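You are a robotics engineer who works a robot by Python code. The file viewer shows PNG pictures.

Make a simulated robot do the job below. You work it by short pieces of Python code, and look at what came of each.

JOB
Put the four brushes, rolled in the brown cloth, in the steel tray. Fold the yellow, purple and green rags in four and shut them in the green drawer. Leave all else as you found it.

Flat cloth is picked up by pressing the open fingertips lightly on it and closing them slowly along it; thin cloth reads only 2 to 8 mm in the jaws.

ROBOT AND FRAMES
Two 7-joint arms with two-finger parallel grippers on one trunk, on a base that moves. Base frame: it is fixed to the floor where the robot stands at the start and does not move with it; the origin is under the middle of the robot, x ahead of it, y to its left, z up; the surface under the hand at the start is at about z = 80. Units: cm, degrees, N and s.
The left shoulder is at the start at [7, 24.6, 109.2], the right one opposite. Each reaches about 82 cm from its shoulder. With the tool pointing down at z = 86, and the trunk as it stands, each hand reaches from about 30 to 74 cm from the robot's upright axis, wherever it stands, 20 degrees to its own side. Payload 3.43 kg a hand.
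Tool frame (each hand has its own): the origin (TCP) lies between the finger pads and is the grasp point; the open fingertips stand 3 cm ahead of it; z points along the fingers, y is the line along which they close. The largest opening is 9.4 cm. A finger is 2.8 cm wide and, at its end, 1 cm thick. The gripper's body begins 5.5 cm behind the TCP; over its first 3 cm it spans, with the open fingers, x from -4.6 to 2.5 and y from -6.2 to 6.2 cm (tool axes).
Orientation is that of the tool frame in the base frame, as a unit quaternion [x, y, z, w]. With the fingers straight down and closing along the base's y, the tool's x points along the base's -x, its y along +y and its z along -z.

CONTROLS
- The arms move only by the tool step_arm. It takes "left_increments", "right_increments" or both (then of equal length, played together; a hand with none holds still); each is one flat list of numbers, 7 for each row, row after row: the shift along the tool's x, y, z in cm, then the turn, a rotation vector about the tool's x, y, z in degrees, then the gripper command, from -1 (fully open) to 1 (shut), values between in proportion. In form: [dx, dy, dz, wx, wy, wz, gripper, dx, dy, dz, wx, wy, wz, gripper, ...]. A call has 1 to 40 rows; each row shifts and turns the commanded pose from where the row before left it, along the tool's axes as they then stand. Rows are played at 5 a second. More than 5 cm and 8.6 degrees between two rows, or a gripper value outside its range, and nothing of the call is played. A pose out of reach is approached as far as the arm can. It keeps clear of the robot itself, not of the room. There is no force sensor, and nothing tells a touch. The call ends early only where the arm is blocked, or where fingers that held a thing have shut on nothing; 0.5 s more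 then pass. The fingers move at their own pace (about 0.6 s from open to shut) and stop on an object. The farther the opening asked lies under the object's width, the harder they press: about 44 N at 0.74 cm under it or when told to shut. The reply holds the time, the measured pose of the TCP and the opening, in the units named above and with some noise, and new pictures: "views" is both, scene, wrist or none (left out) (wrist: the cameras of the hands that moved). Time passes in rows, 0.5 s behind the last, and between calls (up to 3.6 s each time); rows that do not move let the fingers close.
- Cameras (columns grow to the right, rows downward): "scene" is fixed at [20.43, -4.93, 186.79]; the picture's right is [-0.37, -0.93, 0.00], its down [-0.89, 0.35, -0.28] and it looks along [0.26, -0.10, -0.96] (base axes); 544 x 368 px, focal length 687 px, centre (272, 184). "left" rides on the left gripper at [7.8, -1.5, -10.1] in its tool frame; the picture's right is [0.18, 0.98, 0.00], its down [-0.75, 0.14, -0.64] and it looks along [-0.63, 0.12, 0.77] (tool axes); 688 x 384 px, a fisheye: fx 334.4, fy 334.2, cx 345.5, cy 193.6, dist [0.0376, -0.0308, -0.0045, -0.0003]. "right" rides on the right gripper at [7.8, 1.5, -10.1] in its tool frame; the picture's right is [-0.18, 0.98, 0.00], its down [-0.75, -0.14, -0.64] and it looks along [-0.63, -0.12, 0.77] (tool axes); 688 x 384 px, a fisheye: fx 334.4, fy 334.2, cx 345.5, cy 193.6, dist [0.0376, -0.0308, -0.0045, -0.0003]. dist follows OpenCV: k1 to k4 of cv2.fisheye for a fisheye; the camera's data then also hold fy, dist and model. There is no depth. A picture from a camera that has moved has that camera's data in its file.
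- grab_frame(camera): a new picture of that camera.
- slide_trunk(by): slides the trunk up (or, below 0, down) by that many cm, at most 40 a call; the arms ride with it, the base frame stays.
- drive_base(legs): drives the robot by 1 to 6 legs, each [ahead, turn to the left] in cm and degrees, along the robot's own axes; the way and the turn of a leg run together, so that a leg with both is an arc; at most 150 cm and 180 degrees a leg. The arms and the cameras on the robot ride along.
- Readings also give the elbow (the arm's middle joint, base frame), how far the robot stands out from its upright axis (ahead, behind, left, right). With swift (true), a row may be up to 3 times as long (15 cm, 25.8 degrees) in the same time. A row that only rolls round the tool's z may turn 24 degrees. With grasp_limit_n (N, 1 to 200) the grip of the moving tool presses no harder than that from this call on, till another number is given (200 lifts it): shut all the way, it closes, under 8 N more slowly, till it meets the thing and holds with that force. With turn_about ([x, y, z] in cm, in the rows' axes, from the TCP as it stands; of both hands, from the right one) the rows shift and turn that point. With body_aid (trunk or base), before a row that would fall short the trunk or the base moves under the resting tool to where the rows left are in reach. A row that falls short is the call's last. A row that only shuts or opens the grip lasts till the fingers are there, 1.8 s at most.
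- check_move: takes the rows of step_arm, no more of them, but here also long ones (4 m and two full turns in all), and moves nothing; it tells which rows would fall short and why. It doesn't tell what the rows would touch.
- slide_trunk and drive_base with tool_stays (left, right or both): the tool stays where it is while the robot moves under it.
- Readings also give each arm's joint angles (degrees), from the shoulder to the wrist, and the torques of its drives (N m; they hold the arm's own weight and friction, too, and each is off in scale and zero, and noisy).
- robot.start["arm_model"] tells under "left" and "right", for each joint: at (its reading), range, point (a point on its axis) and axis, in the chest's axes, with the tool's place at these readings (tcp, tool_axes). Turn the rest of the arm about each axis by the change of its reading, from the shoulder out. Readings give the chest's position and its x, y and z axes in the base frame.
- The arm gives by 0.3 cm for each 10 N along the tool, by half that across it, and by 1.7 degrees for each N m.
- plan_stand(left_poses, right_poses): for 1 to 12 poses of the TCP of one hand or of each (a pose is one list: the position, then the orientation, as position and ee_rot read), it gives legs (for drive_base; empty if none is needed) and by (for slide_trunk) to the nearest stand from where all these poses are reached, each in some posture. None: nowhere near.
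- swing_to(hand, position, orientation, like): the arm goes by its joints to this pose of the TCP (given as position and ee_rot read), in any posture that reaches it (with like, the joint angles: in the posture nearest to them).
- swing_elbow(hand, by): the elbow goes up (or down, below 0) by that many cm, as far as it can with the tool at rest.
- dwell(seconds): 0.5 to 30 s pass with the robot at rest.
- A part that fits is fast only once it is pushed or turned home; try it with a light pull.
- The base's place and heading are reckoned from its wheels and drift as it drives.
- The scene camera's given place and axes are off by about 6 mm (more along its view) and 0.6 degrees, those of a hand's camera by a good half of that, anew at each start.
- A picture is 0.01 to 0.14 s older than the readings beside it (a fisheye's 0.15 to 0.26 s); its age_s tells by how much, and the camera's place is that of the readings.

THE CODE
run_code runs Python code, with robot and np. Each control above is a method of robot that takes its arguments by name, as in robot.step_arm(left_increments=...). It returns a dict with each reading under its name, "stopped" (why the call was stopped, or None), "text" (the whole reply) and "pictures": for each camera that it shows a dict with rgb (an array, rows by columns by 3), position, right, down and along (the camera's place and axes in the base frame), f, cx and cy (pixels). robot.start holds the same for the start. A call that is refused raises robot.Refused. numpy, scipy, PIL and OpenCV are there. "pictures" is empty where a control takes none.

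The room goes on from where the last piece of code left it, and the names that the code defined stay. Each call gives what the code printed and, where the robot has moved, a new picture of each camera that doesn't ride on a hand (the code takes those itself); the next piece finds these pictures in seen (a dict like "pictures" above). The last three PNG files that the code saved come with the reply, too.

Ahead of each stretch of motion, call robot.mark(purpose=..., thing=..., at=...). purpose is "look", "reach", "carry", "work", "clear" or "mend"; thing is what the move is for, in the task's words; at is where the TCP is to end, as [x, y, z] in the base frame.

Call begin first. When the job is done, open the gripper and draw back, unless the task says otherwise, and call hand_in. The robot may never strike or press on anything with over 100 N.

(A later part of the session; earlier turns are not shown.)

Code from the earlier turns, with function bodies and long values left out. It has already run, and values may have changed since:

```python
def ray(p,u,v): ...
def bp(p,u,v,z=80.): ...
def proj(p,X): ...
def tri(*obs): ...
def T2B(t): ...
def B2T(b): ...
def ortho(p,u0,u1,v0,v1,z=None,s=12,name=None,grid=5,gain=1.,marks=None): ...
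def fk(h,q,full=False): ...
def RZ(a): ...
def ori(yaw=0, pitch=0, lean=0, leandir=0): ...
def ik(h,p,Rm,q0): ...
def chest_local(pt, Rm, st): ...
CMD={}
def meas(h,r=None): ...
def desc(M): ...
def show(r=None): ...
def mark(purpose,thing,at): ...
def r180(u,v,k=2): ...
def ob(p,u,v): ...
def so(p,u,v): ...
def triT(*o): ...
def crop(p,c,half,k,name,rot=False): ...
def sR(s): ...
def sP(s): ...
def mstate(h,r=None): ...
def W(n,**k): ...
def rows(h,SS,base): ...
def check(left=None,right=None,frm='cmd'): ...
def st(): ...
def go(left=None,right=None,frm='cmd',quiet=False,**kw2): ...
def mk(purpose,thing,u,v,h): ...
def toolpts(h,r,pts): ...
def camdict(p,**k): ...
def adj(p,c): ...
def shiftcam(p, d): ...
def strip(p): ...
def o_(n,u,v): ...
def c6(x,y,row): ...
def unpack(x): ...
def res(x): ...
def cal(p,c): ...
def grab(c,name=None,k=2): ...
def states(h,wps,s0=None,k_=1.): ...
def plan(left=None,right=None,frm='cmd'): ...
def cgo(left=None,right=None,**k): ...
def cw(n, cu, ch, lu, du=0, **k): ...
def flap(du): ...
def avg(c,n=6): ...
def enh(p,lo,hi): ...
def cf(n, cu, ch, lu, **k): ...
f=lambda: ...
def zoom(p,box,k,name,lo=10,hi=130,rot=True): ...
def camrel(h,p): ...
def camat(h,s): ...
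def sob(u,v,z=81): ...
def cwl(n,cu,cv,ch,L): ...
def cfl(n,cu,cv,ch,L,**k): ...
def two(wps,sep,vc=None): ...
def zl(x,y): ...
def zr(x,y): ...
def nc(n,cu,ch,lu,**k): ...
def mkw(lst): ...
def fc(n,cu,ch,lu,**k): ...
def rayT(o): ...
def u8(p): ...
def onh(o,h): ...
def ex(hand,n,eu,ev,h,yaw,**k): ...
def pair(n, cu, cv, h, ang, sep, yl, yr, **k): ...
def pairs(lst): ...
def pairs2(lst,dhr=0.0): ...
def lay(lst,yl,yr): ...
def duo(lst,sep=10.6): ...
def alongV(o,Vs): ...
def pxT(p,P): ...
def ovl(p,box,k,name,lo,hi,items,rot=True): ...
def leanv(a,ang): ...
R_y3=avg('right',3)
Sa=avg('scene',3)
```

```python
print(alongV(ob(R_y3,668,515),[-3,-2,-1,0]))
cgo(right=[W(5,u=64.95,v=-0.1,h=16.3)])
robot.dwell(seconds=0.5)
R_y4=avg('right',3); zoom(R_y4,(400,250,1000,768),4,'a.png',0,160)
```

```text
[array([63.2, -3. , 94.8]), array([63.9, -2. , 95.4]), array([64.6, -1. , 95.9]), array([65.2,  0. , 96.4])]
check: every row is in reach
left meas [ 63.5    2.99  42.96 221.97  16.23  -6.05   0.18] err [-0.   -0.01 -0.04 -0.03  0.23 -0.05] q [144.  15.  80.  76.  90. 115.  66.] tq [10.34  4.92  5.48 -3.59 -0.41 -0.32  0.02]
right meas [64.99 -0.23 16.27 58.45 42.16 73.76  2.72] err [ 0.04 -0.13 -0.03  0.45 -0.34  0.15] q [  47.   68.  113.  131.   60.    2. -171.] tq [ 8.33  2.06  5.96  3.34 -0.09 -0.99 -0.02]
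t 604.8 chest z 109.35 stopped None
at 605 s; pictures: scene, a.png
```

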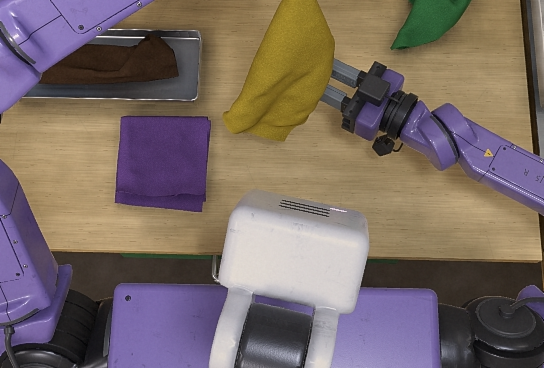

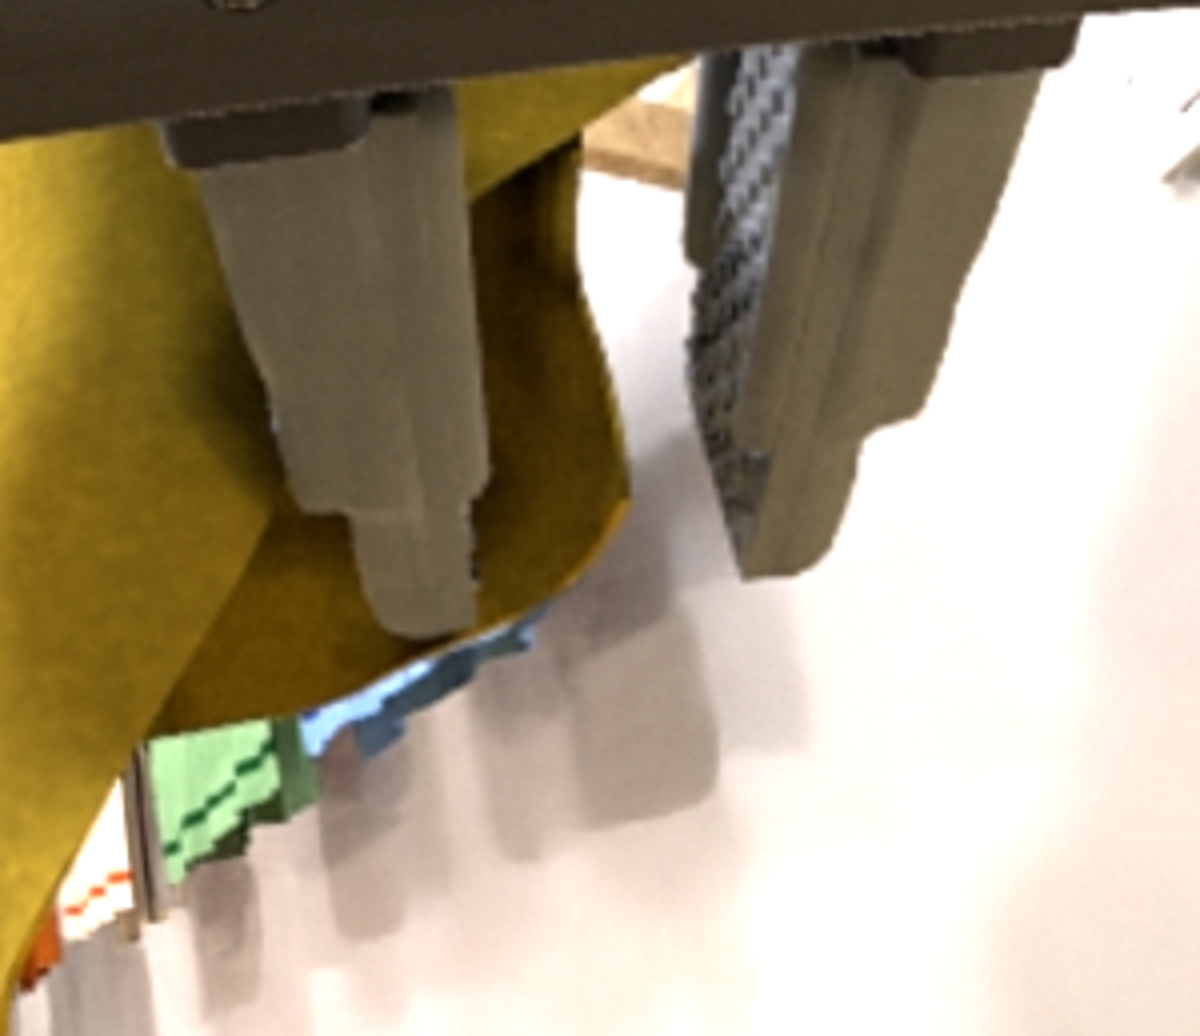

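```python
R_y4=avg('right',3); zoom(R_y4,(560,380,860,620),8,'a.png',0,160)
p,M=meas('right')
for P in alongV(ob(R_y4,714,500),[-2.5,-2,-1.5,-1,-0.5,0,0.5]): print(P, np.round(M.T@(P-p),1))
```

```text
[63.8 -2.5 94.9] [ 1.6 -0.1  0.6]
[64.2 -2.  95.2] [ 1.2 -0.2  1.2]
[64.6 -1.5 95.4] [ 1.  -0.3  1.8]
[65.  -1.  95.7] [ 0.6 -0.4  2.4]
[65.4 -0.5 96. ] [ 0.3 -0.5  3. ]
[65.8  0.  96.3] [-0.1 -0.6  3.6]
[66.2  0.5 96.6] [-0.5 -0.7  4.2]
at 605 s; pictures: a.png
```

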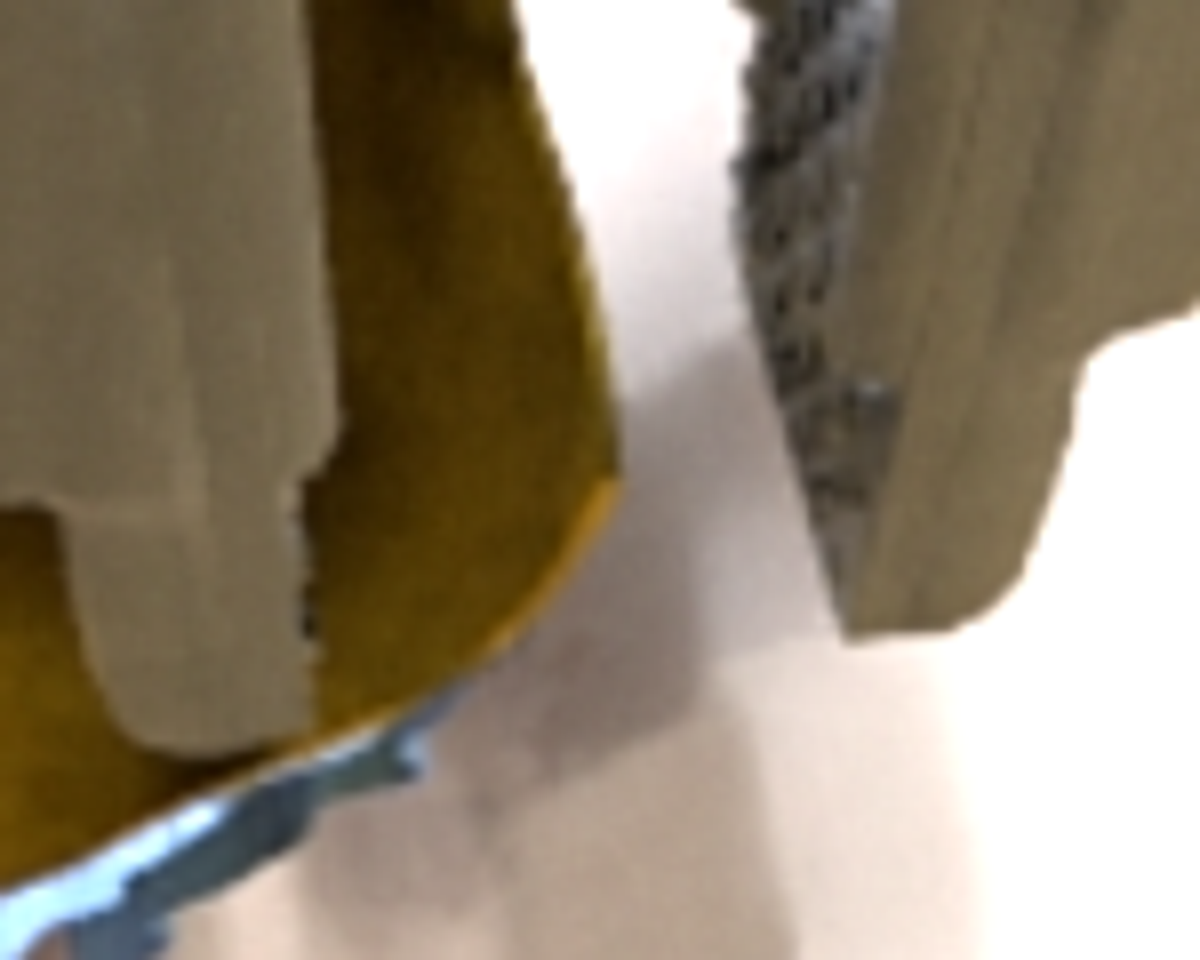

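```python
La=avg('left',4)
p,M=meas('right')
it=[(p+M@np.array([x,y,3]),'red','') for x in(-1.2,1.2) for y in (-1.9,1.9)]+[(P,'cyan',str(P[1])) for P in alongV(ob(R_y4,714,500),[-2,-1,0,1])]
ovl(La,(560,460,860,720),8,'c.png',0,200,it)
ovl(R_y4,(400,250,1000,768),4,'a.png',0,110,[(p+M@np.array([x,y,z]),'red',f'{x},{z}') for x in(-1.2,1.2) for y in (-1.36,1.36) for z in (3,1)])
```

```text
at 605 s; pictures: c.png, a.png
```

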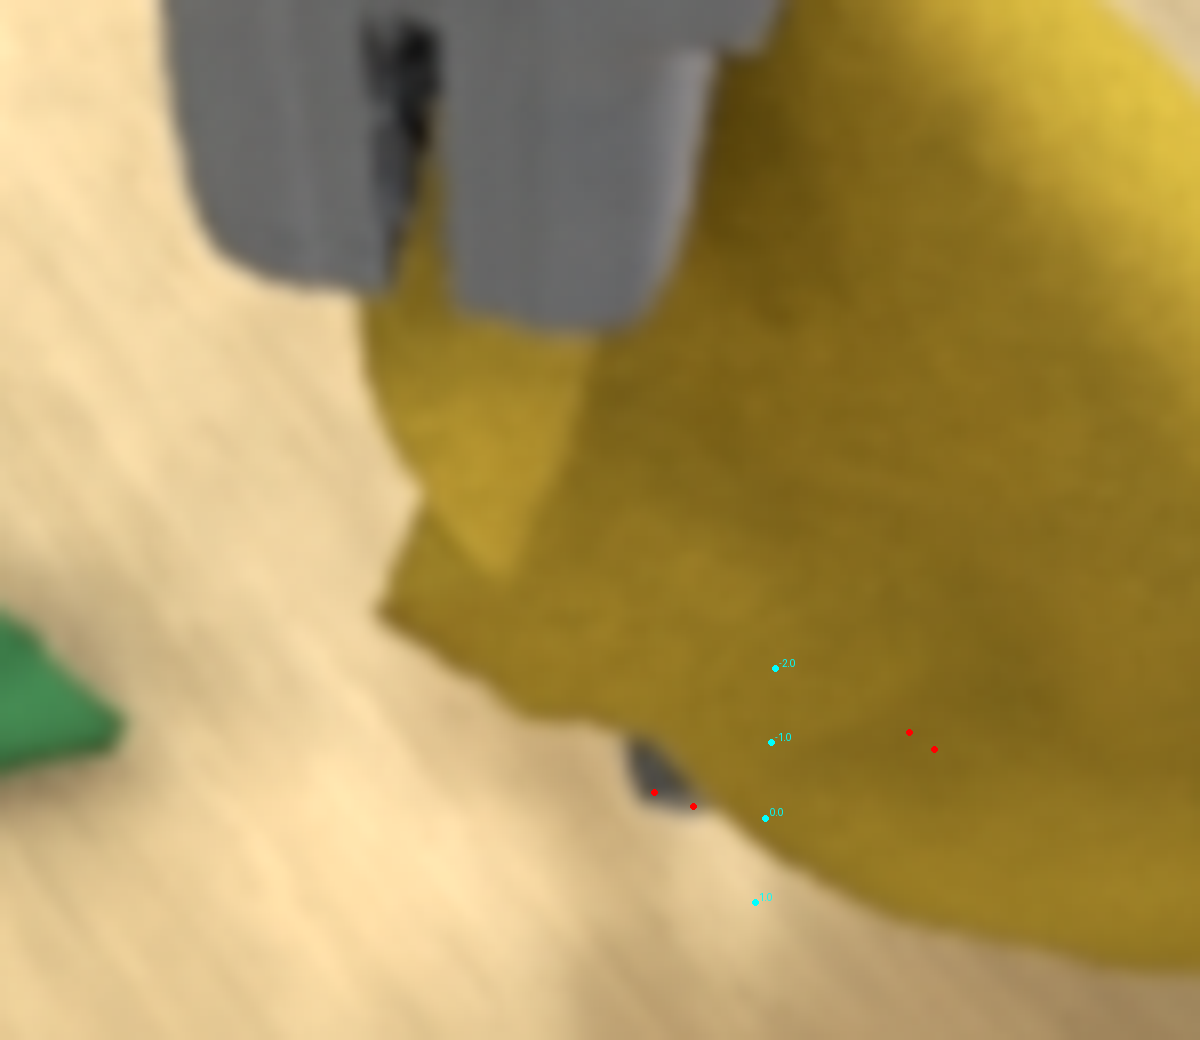

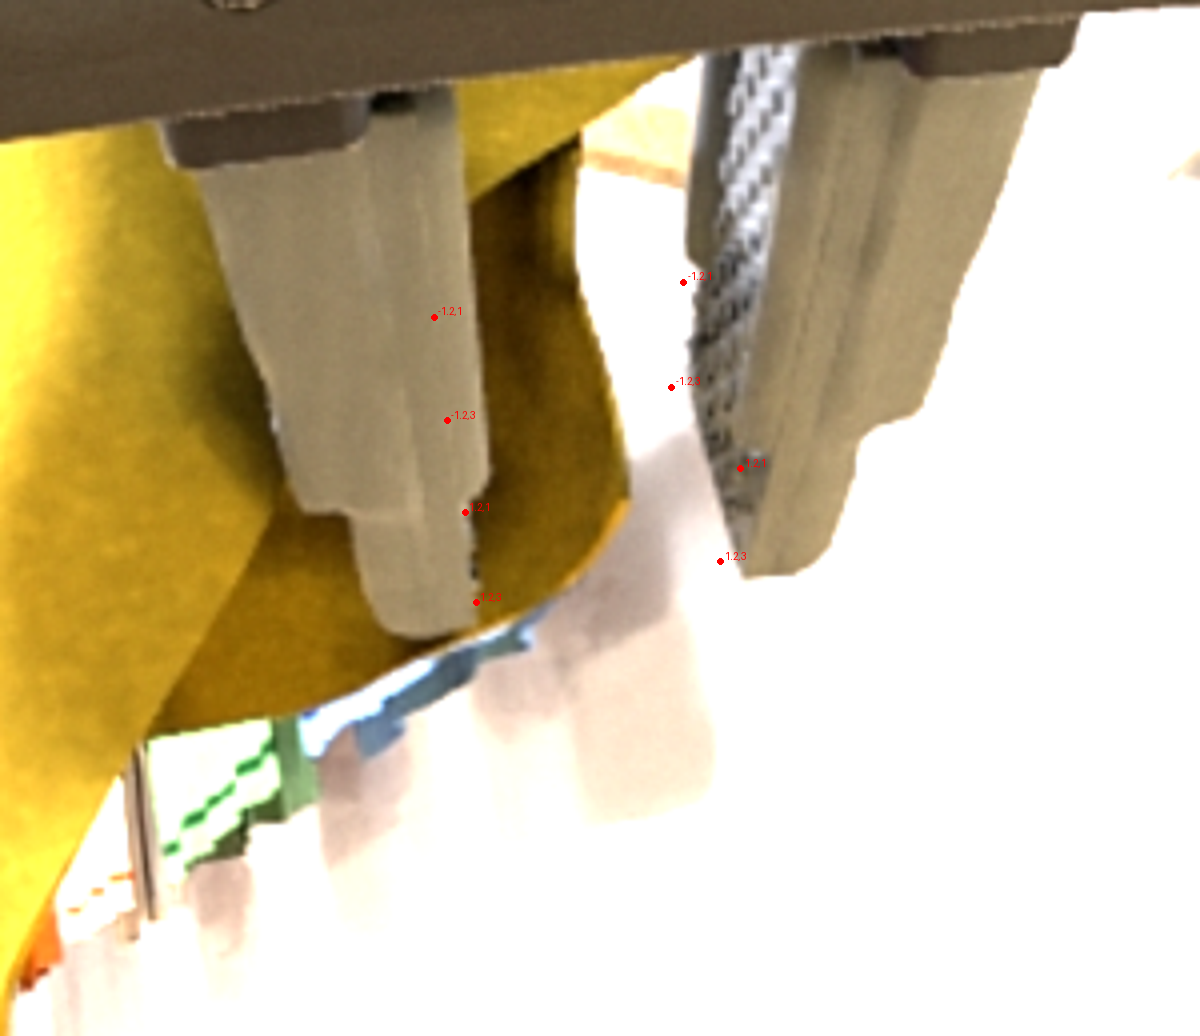

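```python
cgo(right=[W(4,u=65.15,v=-0.25,h=15.1,yaw=64,w=2.4)])
robot.dwell(seconds=0.7)
R_y4=avg('right',3); zoom(R_y4,(400,250,1000,768),4,'a.png',0,140)
```

```text
check: every row is in reach
left meas [ 63.49   2.98  42.97 221.97  16.23  -6.05   0.18] err [-0.01 -0.02 -0.03 -0.03  0.23 -0.05] q [144.  15.  80.  76.  90. 115.  66.] tq [10.26  4.59  5.48 -3.65 -0.39 -0.29  0.03]
right meas [65.2  -0.33 15.04 63.85 42.31 73.59  2.42] err [ 0.05 -0.08 -0.06 -0.15 -0.19 -0.03] q [  48.   68.  111.  130.   56.    0. -174.] tq [ 8.58  1.96  5.92  4.19 -0.1  -0.98 -0.04]
t 606.7 chest z 109.35 stopped None
at 608 s; pictures: scene, a.png
```

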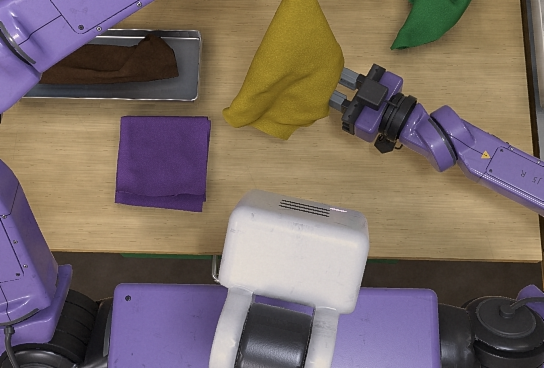

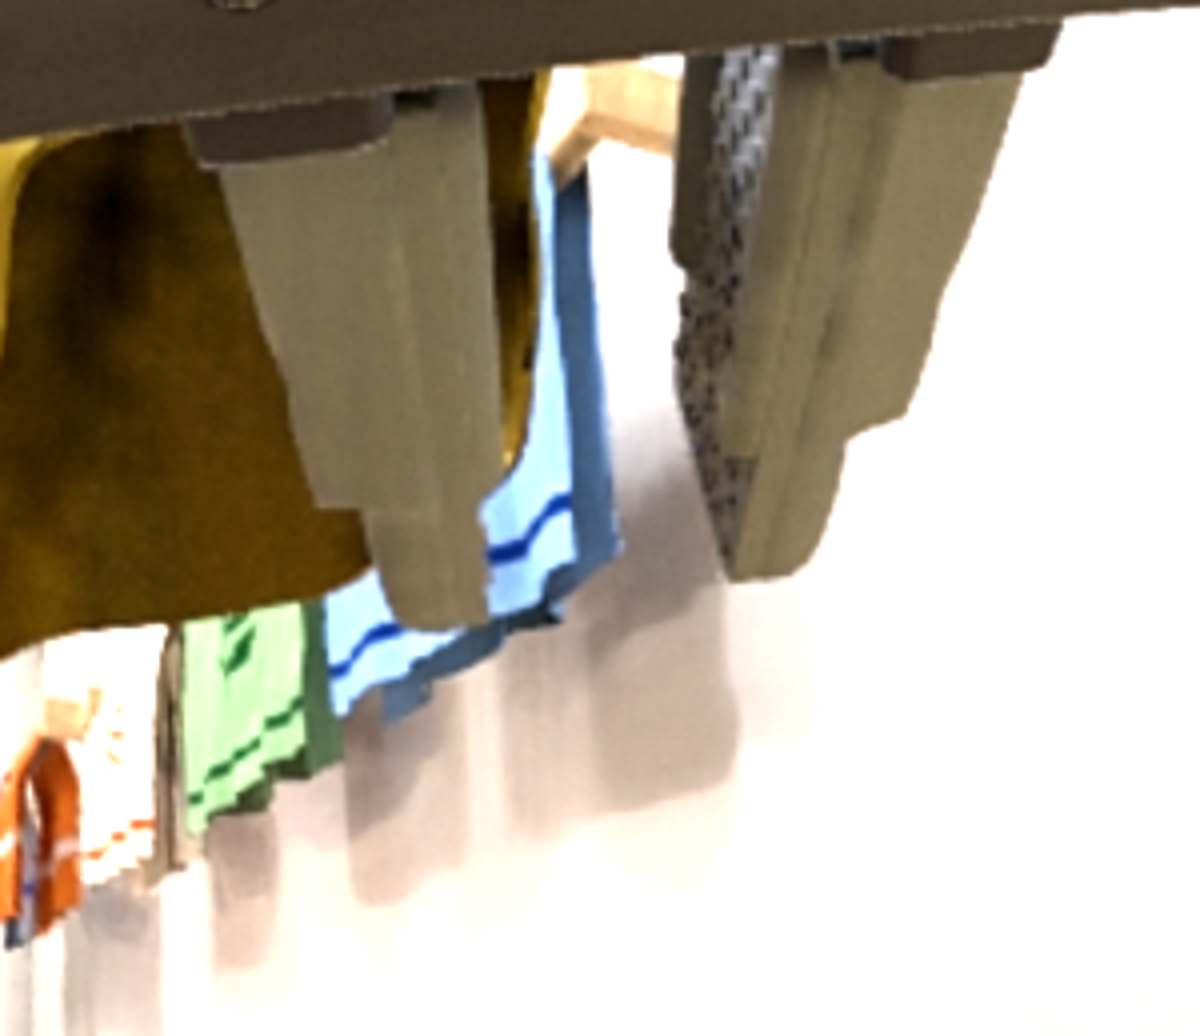

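```python
R_y4=avg('right',3)
p,M=meas('right')
for P in alongV(ob(R_y4,664,433),[-3,-2.5,-2,-1.5,-1]): print(P, np.round(M.T@(P-p),1))
mk('reach','yellow rag',65.15,-0.25,15.1)
go(left=[W(3,dh=-1.4),W(3)],right=[W(2),W(4,w=0)],grasp_limit_n=25)
R_y5=avg('right',3); zoom(R_y5,(400,250,1000,768),4,'a.png',0,140)
```

```text
[63.  -3.  94.7] [ 0.6  0.6 -0.4]
[63.3 -2.5 95.1] [0.2 0.6 0.2]
[63.6 -2.  95.4] [-0.2  0.5  0.7]
[64.  -1.5 95.8] [-0.6  0.4  1.3]
[64.3 -1.  96.1] [-1.   0.4  1.9]
left meas [ 63.53   2.94  41.52 221.97  16.23  -6.05   0.18] err [ 0.03 -0.06 -0.08 -0.03  0.23 -0.05] q [143.  16.  80.  80.  90. 113.  69.] tq [10.59  4.16  5.63 -3.72 -0.38 -0.31  0.  ]
right meas [65.24 -0.28 15.08 63.85 42.31 73.59  0.18] err [ 0.09 -0.03 -0.02 -0.15 -0.19 -0.03] q [  47.   68.  111.  130.   56.    0. -174.] tq [ 8.45  1.93  6.1   3.42 -0.11 -0.97 -0.06]
t 609.8 chest z 109.35 stopped None
at 611 s; pictures: scene, a.png
```

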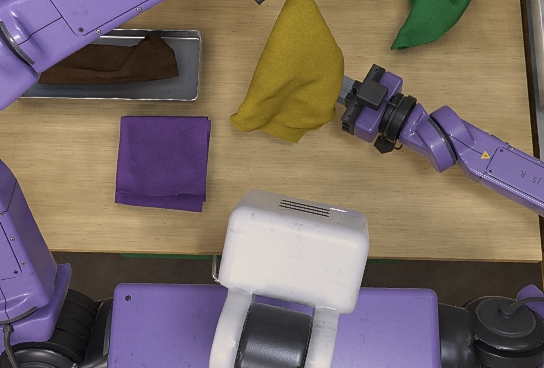

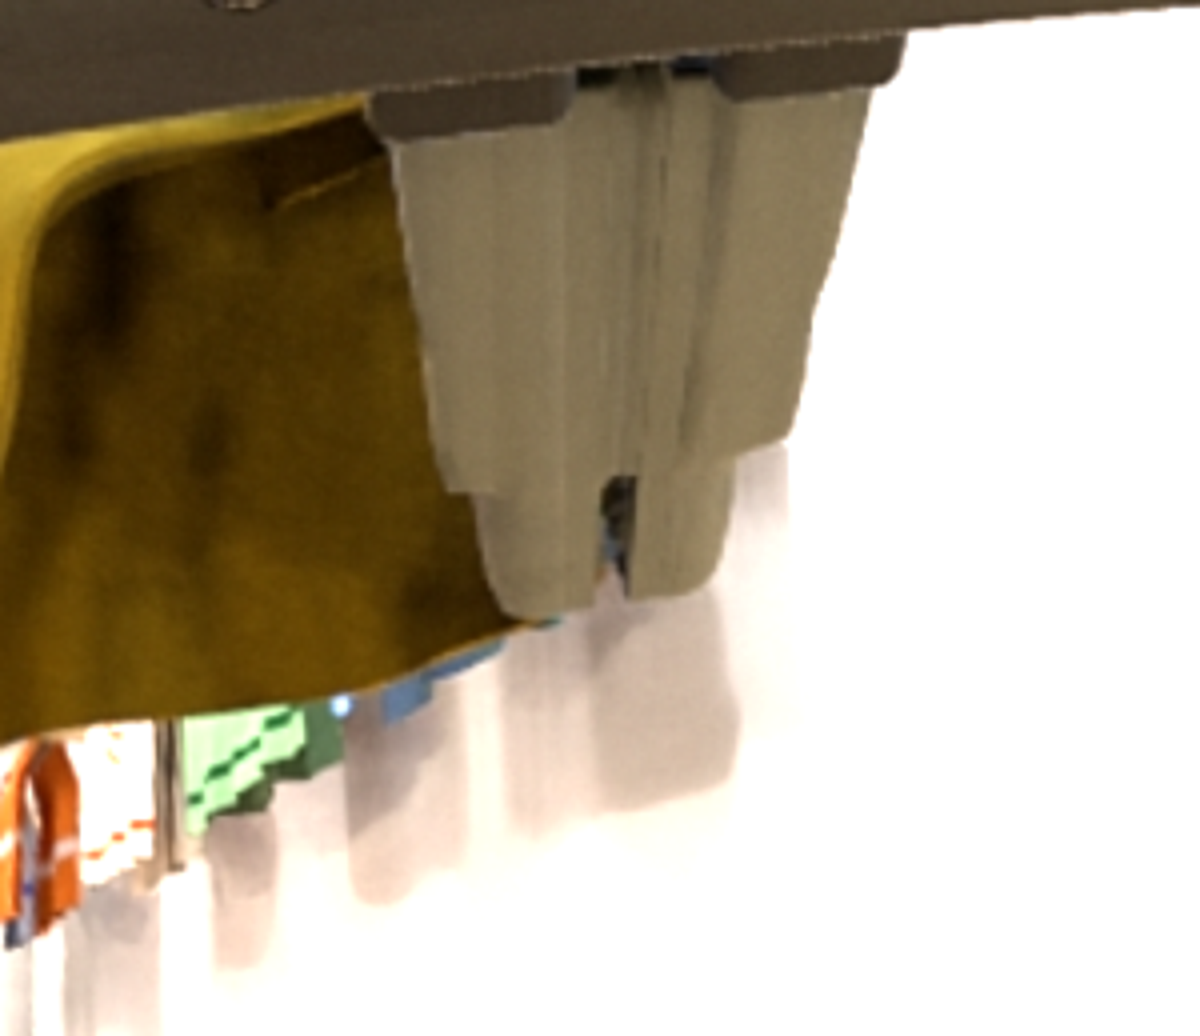

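```python
Lw=[W(12,u=63,v=2.5,h=40.3,yaw=128,lu=8,lv=-4),W(10,u=60.5,v=2,h=39,yaw=50,lu=4,lv=-4),W(8,u=56,v=0.5,h=34,yaw=-10,lu=0,lv=0),W(6,u=51,v=-3.2,h=26.5,yaw=-45)]
Rw=[W(12,u=63.8,v=-3,h=16.5,yaw=68,**leanv(76,68)),W(10,u=58.5,v=-9,h=18.5,yaw=78,**leanv(55,78)),W(8,u=54.5,v=-21,h=22.5,yaw=87,**leanv(25,87)),W(6,u=52,v=-29.3,h=24.8,yaw=90,lu=0,lv=0)]
check(Lw,Rw)
SS,_=plan(Lw,Rw)
def exits(sl,sr):
    pl=sP(sl);Ml=sR(sl);pr=sP(sr);Mr=sR(sr)
    a=pl+Ml@np.array([-1.4,0,3]); b=pr+Mr@np.array([-1.3,0,1.3]); return a,b
for sl,sr in list(zip(SS['left'],SS['right']))[::3]:
    a,b=exits(sl,sr); print(np.round(a,1),np.round(b,1),round(np.linalg.norm(a-b),1))
a,b=exits(CMD['left'],CMD['right']); print('now',np.linalg.norm(a-b))
```

```text
check: every row is in reach
[ 62.4   2.1 121.3] [64.2 -1.7 96.6] 25.1
[ 62.1   2.4 121. ] [64.1 -2.1 96.9] 24.6
[ 61.9   2.8 120.7] [63.9 -2.7 97.3] 24.1
[ 62.    3.3 120.4] [63.7 -3.4 97.7] 23.7
[ 62.2   3.6 120.1] [63.3 -4.2 98.2] 23.3
[ 62.2   3.7 119.9] [62.4 -5.3 98.7] 23.0
[ 62.1   3.7 119.6] [60.9 -6.7 99.3] 22.8
[ 61.7   3.4 119.3] [ 59.2  -8.4 100. ] 22.7
[ 61.1   2.8 118.7] [ 57.8 -10.7 101. ] 22.5
[ 59.9   1.9 117.2] [ 56.5 -14.5 102.5] 22.3
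[ 58.3   0.8 115.1] [ 55.1 -18.7 104. ] 22.7
[ 56.   -0.7 112.2] [ 53.8 -22.7 105.2] 23.1
[ 53.1  -3.3 108.1] [ 52.5 -26.6 106.2] 23.4
now 25.197384056726428
at 611 s; pictures: scene
```

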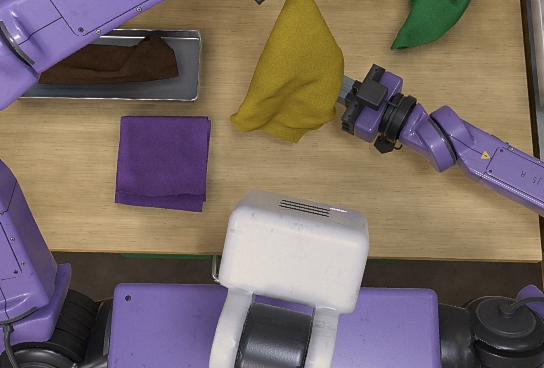

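```python
mk('work','yellow rag',52,-16,26)
cgo(Lw[:2],Rw[:2])
Sa=grab('scene','s.png'); grab('right','r.png'); grab('left','l.png')
```

```text
check: every row is in reach
left meas [60.52  2.02 38.96 50.08  3.84 -3.86  0.18] err [ 0.02  0.02 -0.04  0.08 -0.16  0.14] q [ 139.   13.   81.   77.   93.  122. -106.] tq [10.71  4.76  5.88 -3.37 -0.2  -0.14 -0.04]
right meas [58.54 -9.11 18.5  77.91 11.39 53.65  0.19] err [ 0.04 -0.11  0.   -0.09 -0.04 -0.14] q [170.  62.   7. 133.  -4. -38. -64.] tq [ 7.79 -7.59  4.99 -1.64  0.34  0.09 -0.02]
t 616.4 chest z 109.36 stopped None
at 618 s; pictures: scene, s.png, r.png, l.png
```

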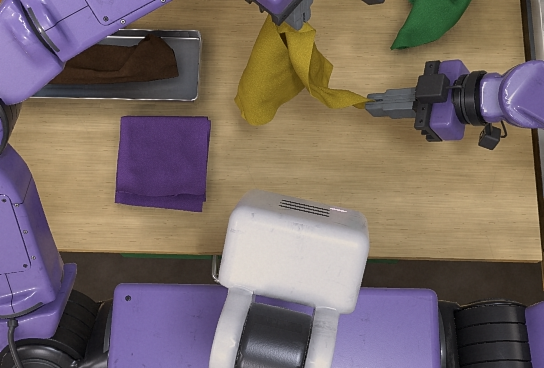

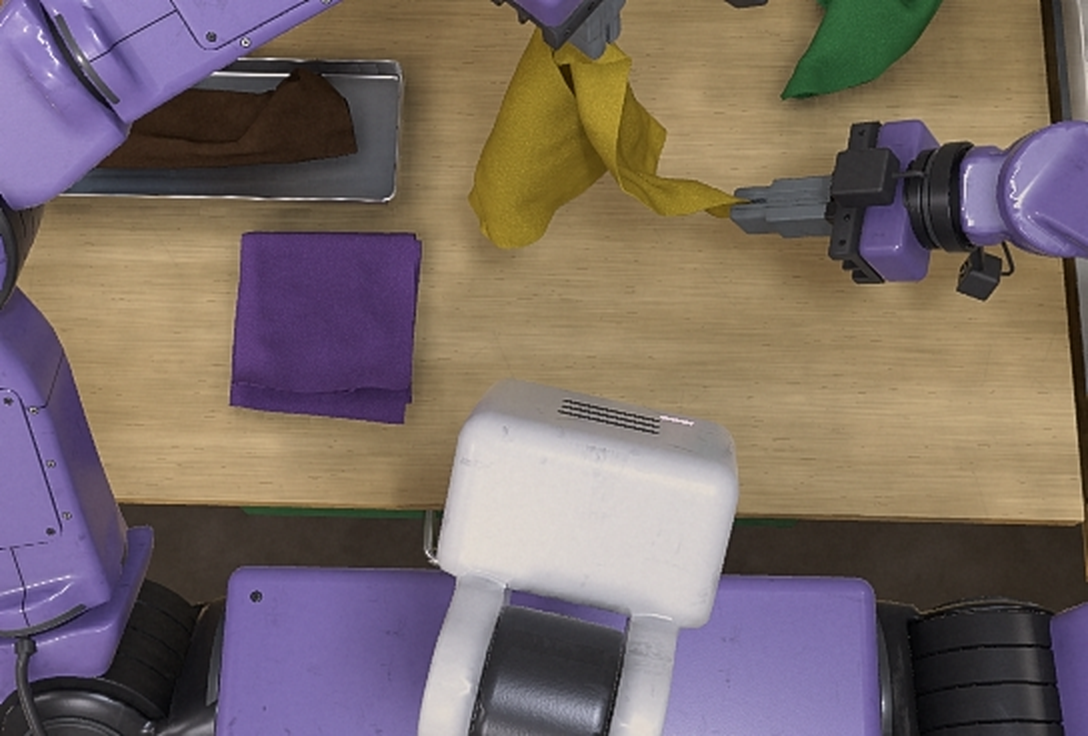

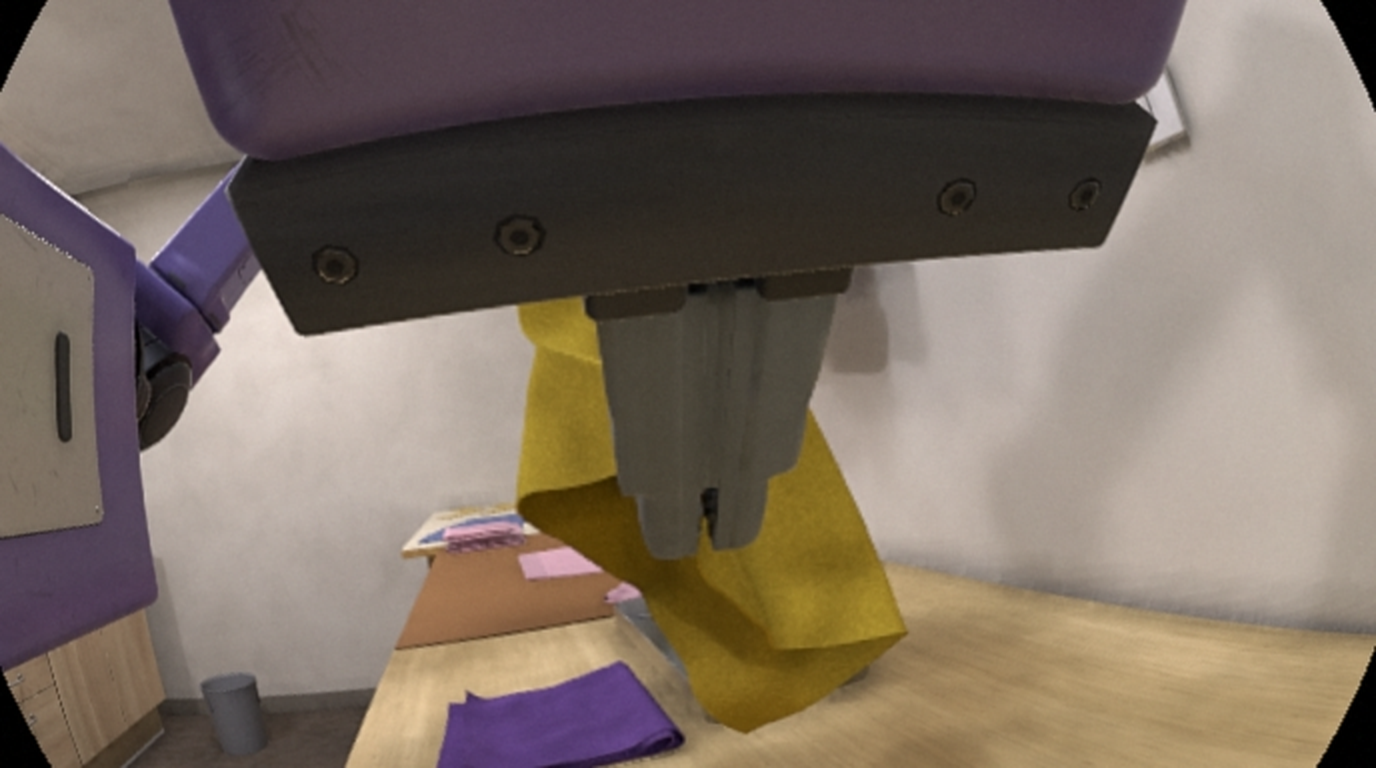

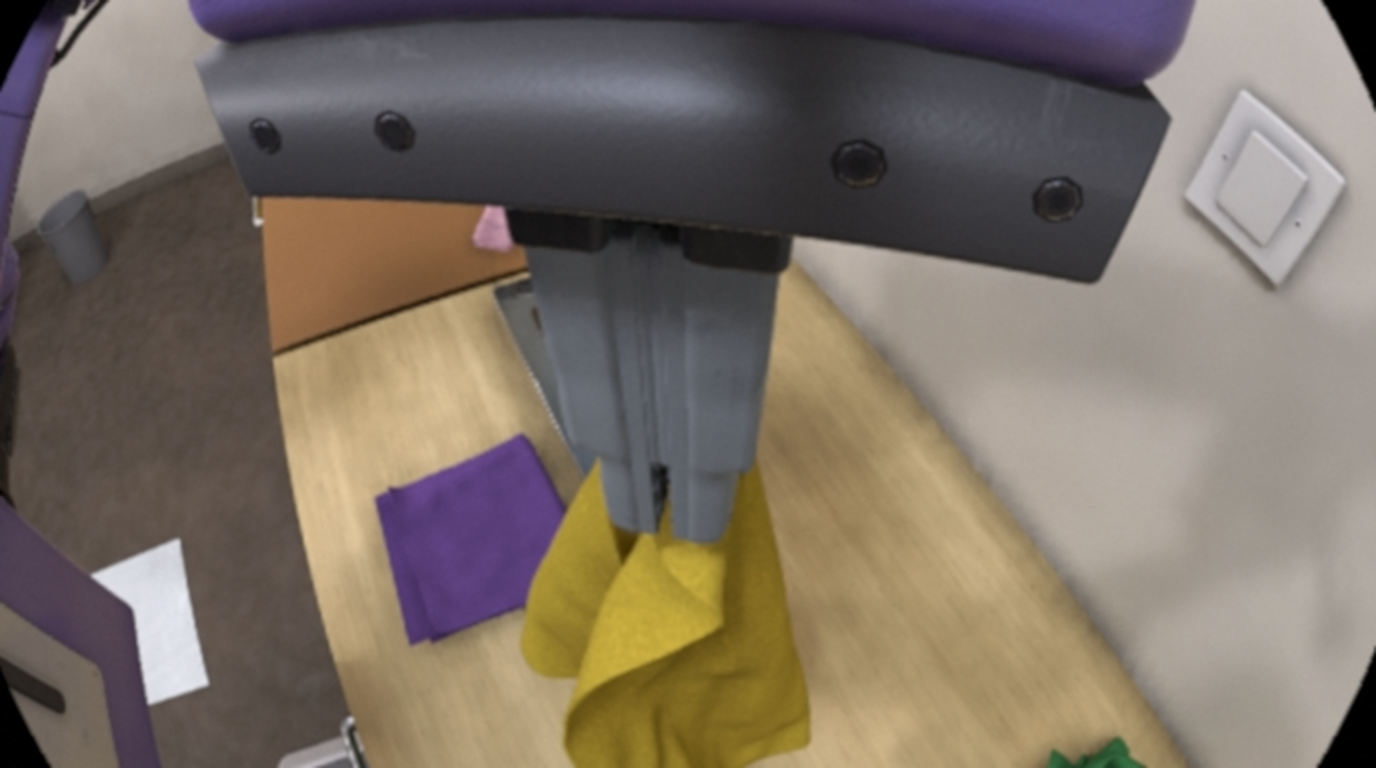

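```python
cgo(Lw[2:],Rw[2:])
Sa=grab('scene','s.png'); grab('right','r.png'); grab('left','l.png')
```

```text
check: every row is in reach
left meas [ 51.02  -3.27  26.41 -45.07   0.16   0.2    0.18] err [ 0.02 -0.07 -0.09 -0.07  0.16  0.2 ] q [ 128.    9.   88.   99.   93.  108. -171.] tq [ 9.48  5.1   6.93 -3.15 -0.2  -0.06 -0.02]
right meas [ 52.1  -29.43  24.76  89.92  -0.1    0.06   0.19] err [ 0.1  -0.13 -0.04 -0.08 -0.1   0.06] q [ 155.   84.   56.  127.   -8. -144.   13.] tq [ 6.26 -9.02  4.94 -1.94 -0.07 -0.16 -0.08]
t 621.8 chest z 109.27 stopped None
at 623 s; pictures: scene, s.png, r.png, l.png
```

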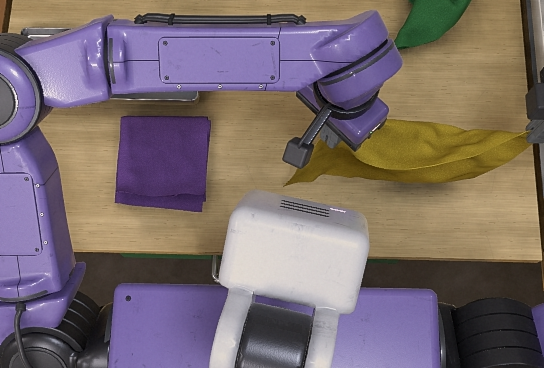

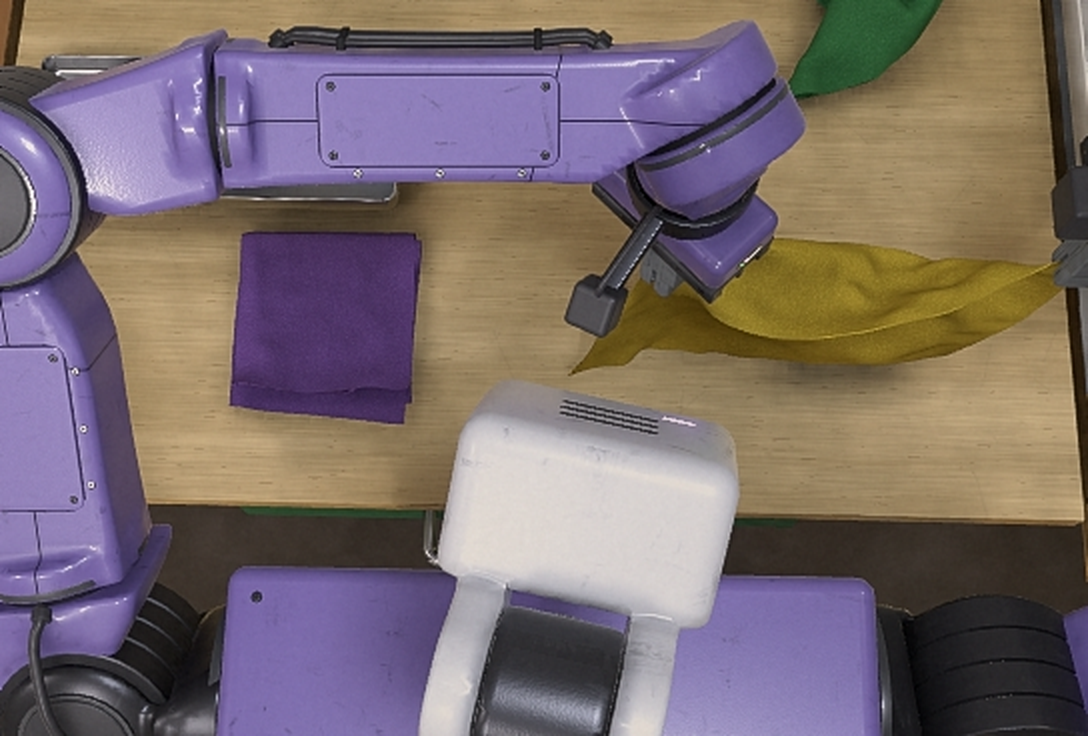

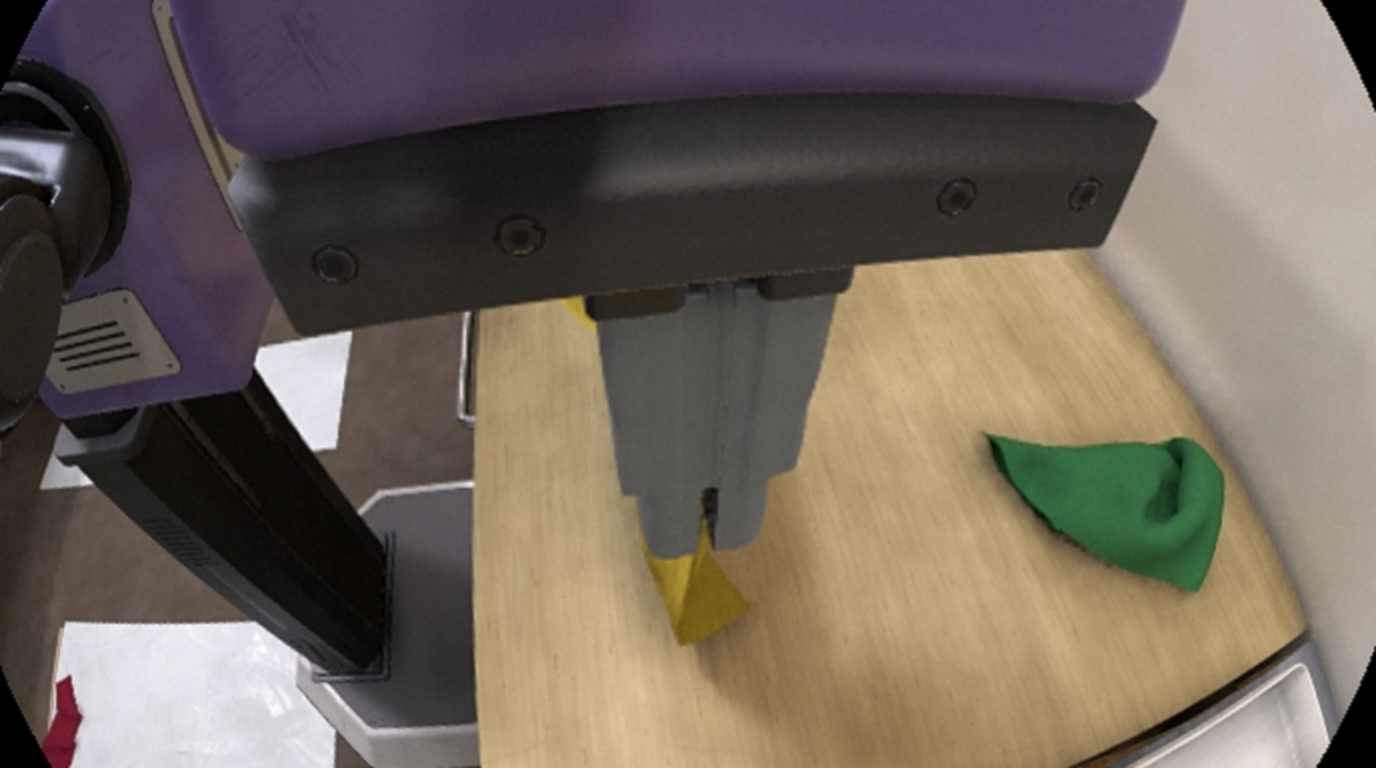

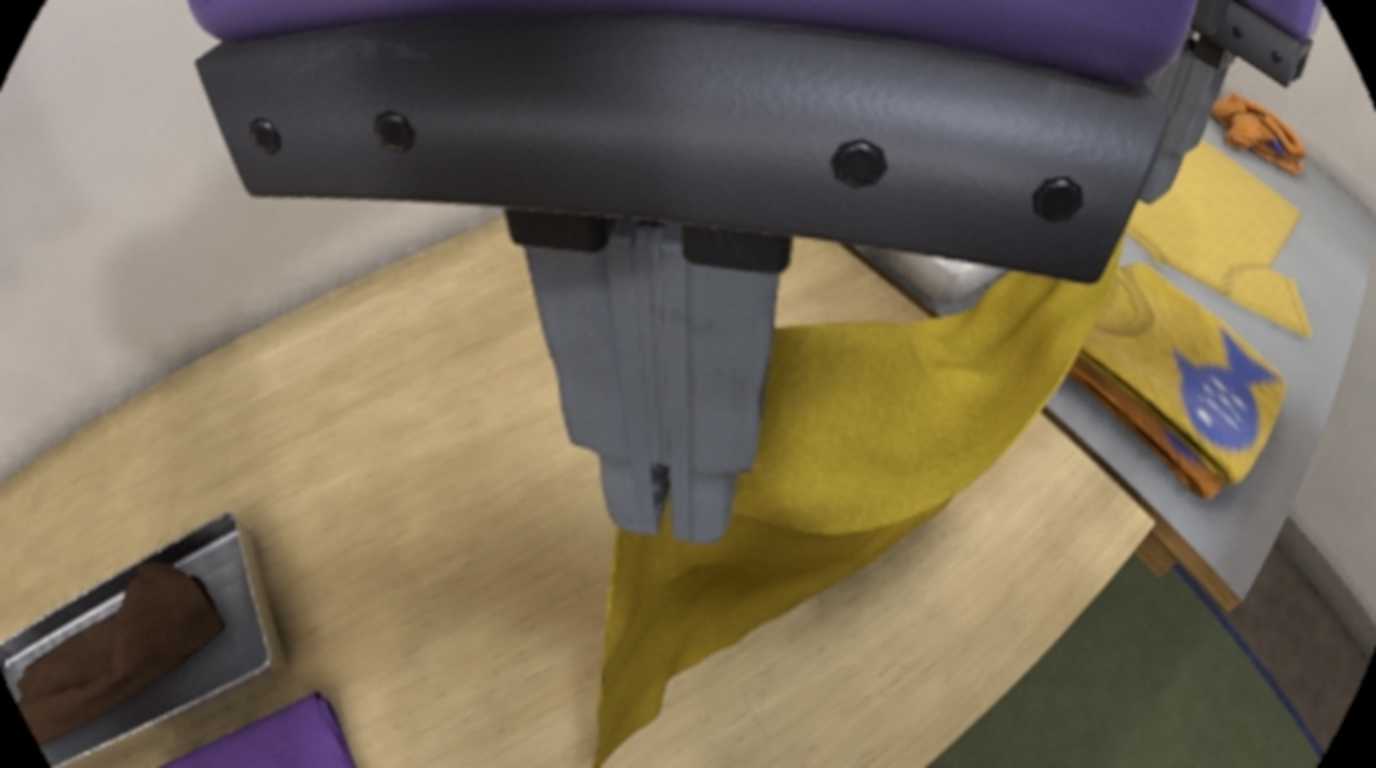

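```python
Sa=avg('scene',3);La=avg('left',3);Ra=avg('right',3)
print('BL',triT(so(Sa,570,375),ob(La,595,770)))
for q in ((680,645),(750,607)):
    print(q,[onh(ob(Ra,*q),h) for h in (2,4,6,8)])
it=[(T,'red',str(h)) for h,T in [(h,onh(ob(Ra,680,645),h)) for h in (2,4,6,8)]]+[(T,'cyan',str(h)) for h,T in [(h,onh(ob(Ra,750,607),h)) for h in (2,4,6,8)]]
ovl(Sa,(560,180,1088,420),5,'a.png',0,200,it,rot=False)
ovl(La,(560,200,1200,768),4,'b.png',0,200,it)
```

```text
BL (array([50.66,  2.42, 83.66]), [0.02, 0.02])
(680, 645) [array([ 52.6, -25.9,  82. ]), array([ 52.4, -26.5,  84. ]), array([ 52.3, -27.1,  86. ]), array([ 52.2, -27.7,  88. ])]
(750, 607) [array([ 56.8, -24.4,  82. ]), array([ 56.5, -25.1,  84. ]), array([ 56.1, -25.8,  86. ]), array([ 55.8, -26.5,  88. ])]
at 623 s; pictures: a.png, b.png
```

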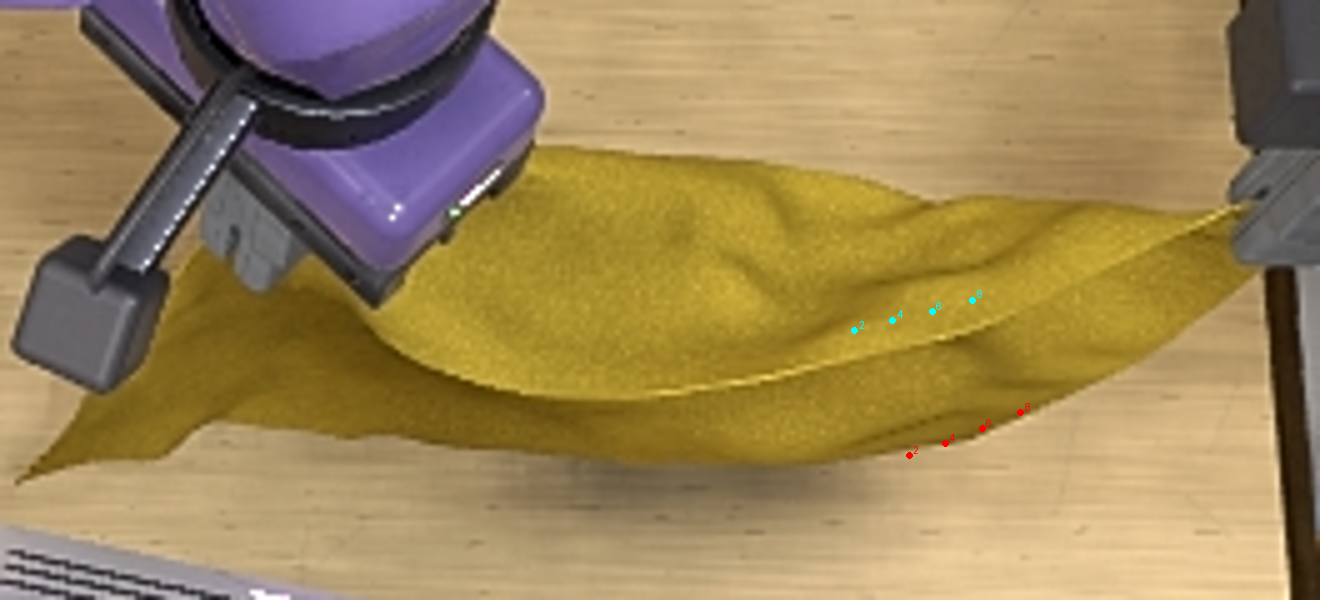

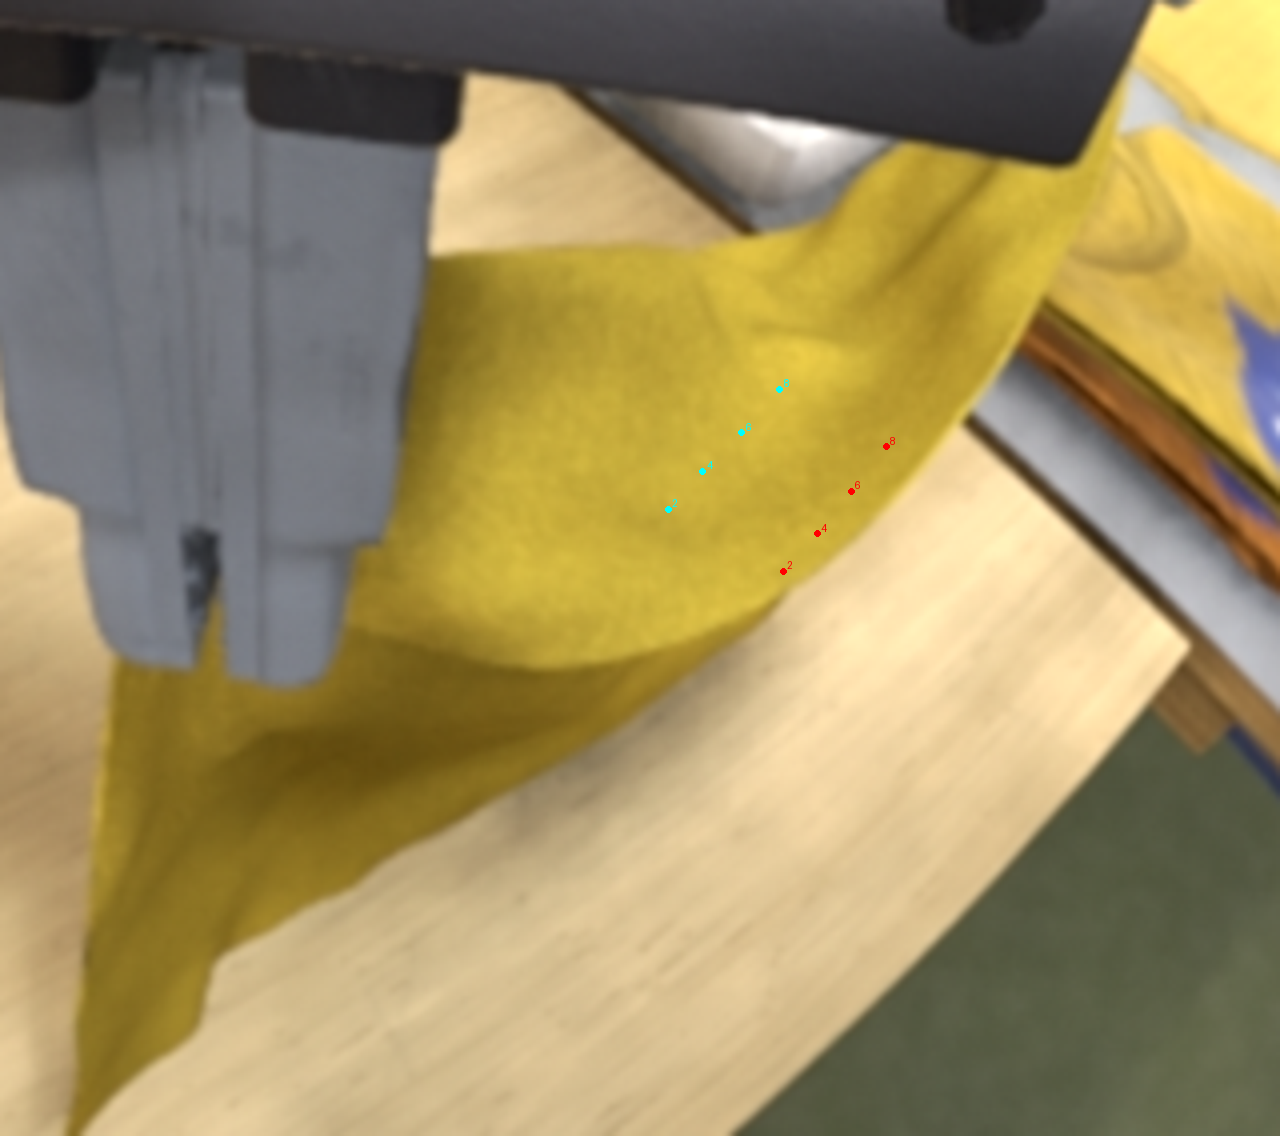

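```python
def ly(lst,VL=-3.6,VR=-30.1):
    Lw=[ex('left',n,u,VL,h,yl) for n,u,h,yl in lst]; Rw=[W(n,u=u,v=VR,h=h,yaw=90) for n,u,h,yl in lst]; return Lw,Rw
for yl in (-35,-25):
    check(*ly([(4,49,24.6,-40),(6,55,21.6,yl),(4,59,18.5,yl),(6,65.5,11.5,yl),(4,62,9,yl),(4,57,6,-35),(4,53.5,2.4,-42),(3,53,0.8,-42)]))
```

```text
check: every row is in reach
check: every row is in reach
at 623 s; pictures: scene
```

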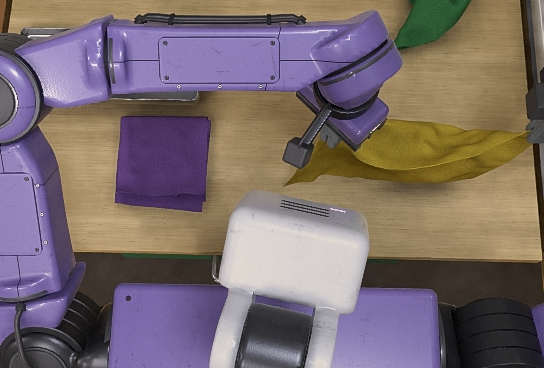

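```python
mk('work','yellow rag',49,-16,25)
cgo(*ly([(5,49,25.3,-40)]))
robot.dwell(seconds=0.5)
Sa=avg('scene',3);La=avg('left',3);Ra=avg('right',3)
zoom(Sa,(520,200,1088,460),4,'a.png',0,200,rot=False); grab('left','l.png'); grab('right','r.png')
```

```text
check: every row is in reach
left meas [ 47.93  -2.76  25.24 -39.91   0.03   0.23   0.18] err [-0.   -0.06 -0.06  0.09  0.03  0.23] q [ 128.   11.   90.  105.   94.  106. -160.] tq [ 9.7   5.95  7.03 -2.69 -0.09 -0.05  0.01]
right meas [ 49.12 -30.19  25.25  89.92  -0.03   0.16   0.19] err [ 0.12 -0.09 -0.05 -0.08 -0.03  0.16] q [ 160.   90.   56.  131.    5. -158.   26.] tq [ 5.82 -8.69  4.26 -1.91  0.02 -0.3  -0.03]
t 624.4 chest z 109.27 stopped None
at 625 s; pictures: scene, a.png, l.png, r.png
```

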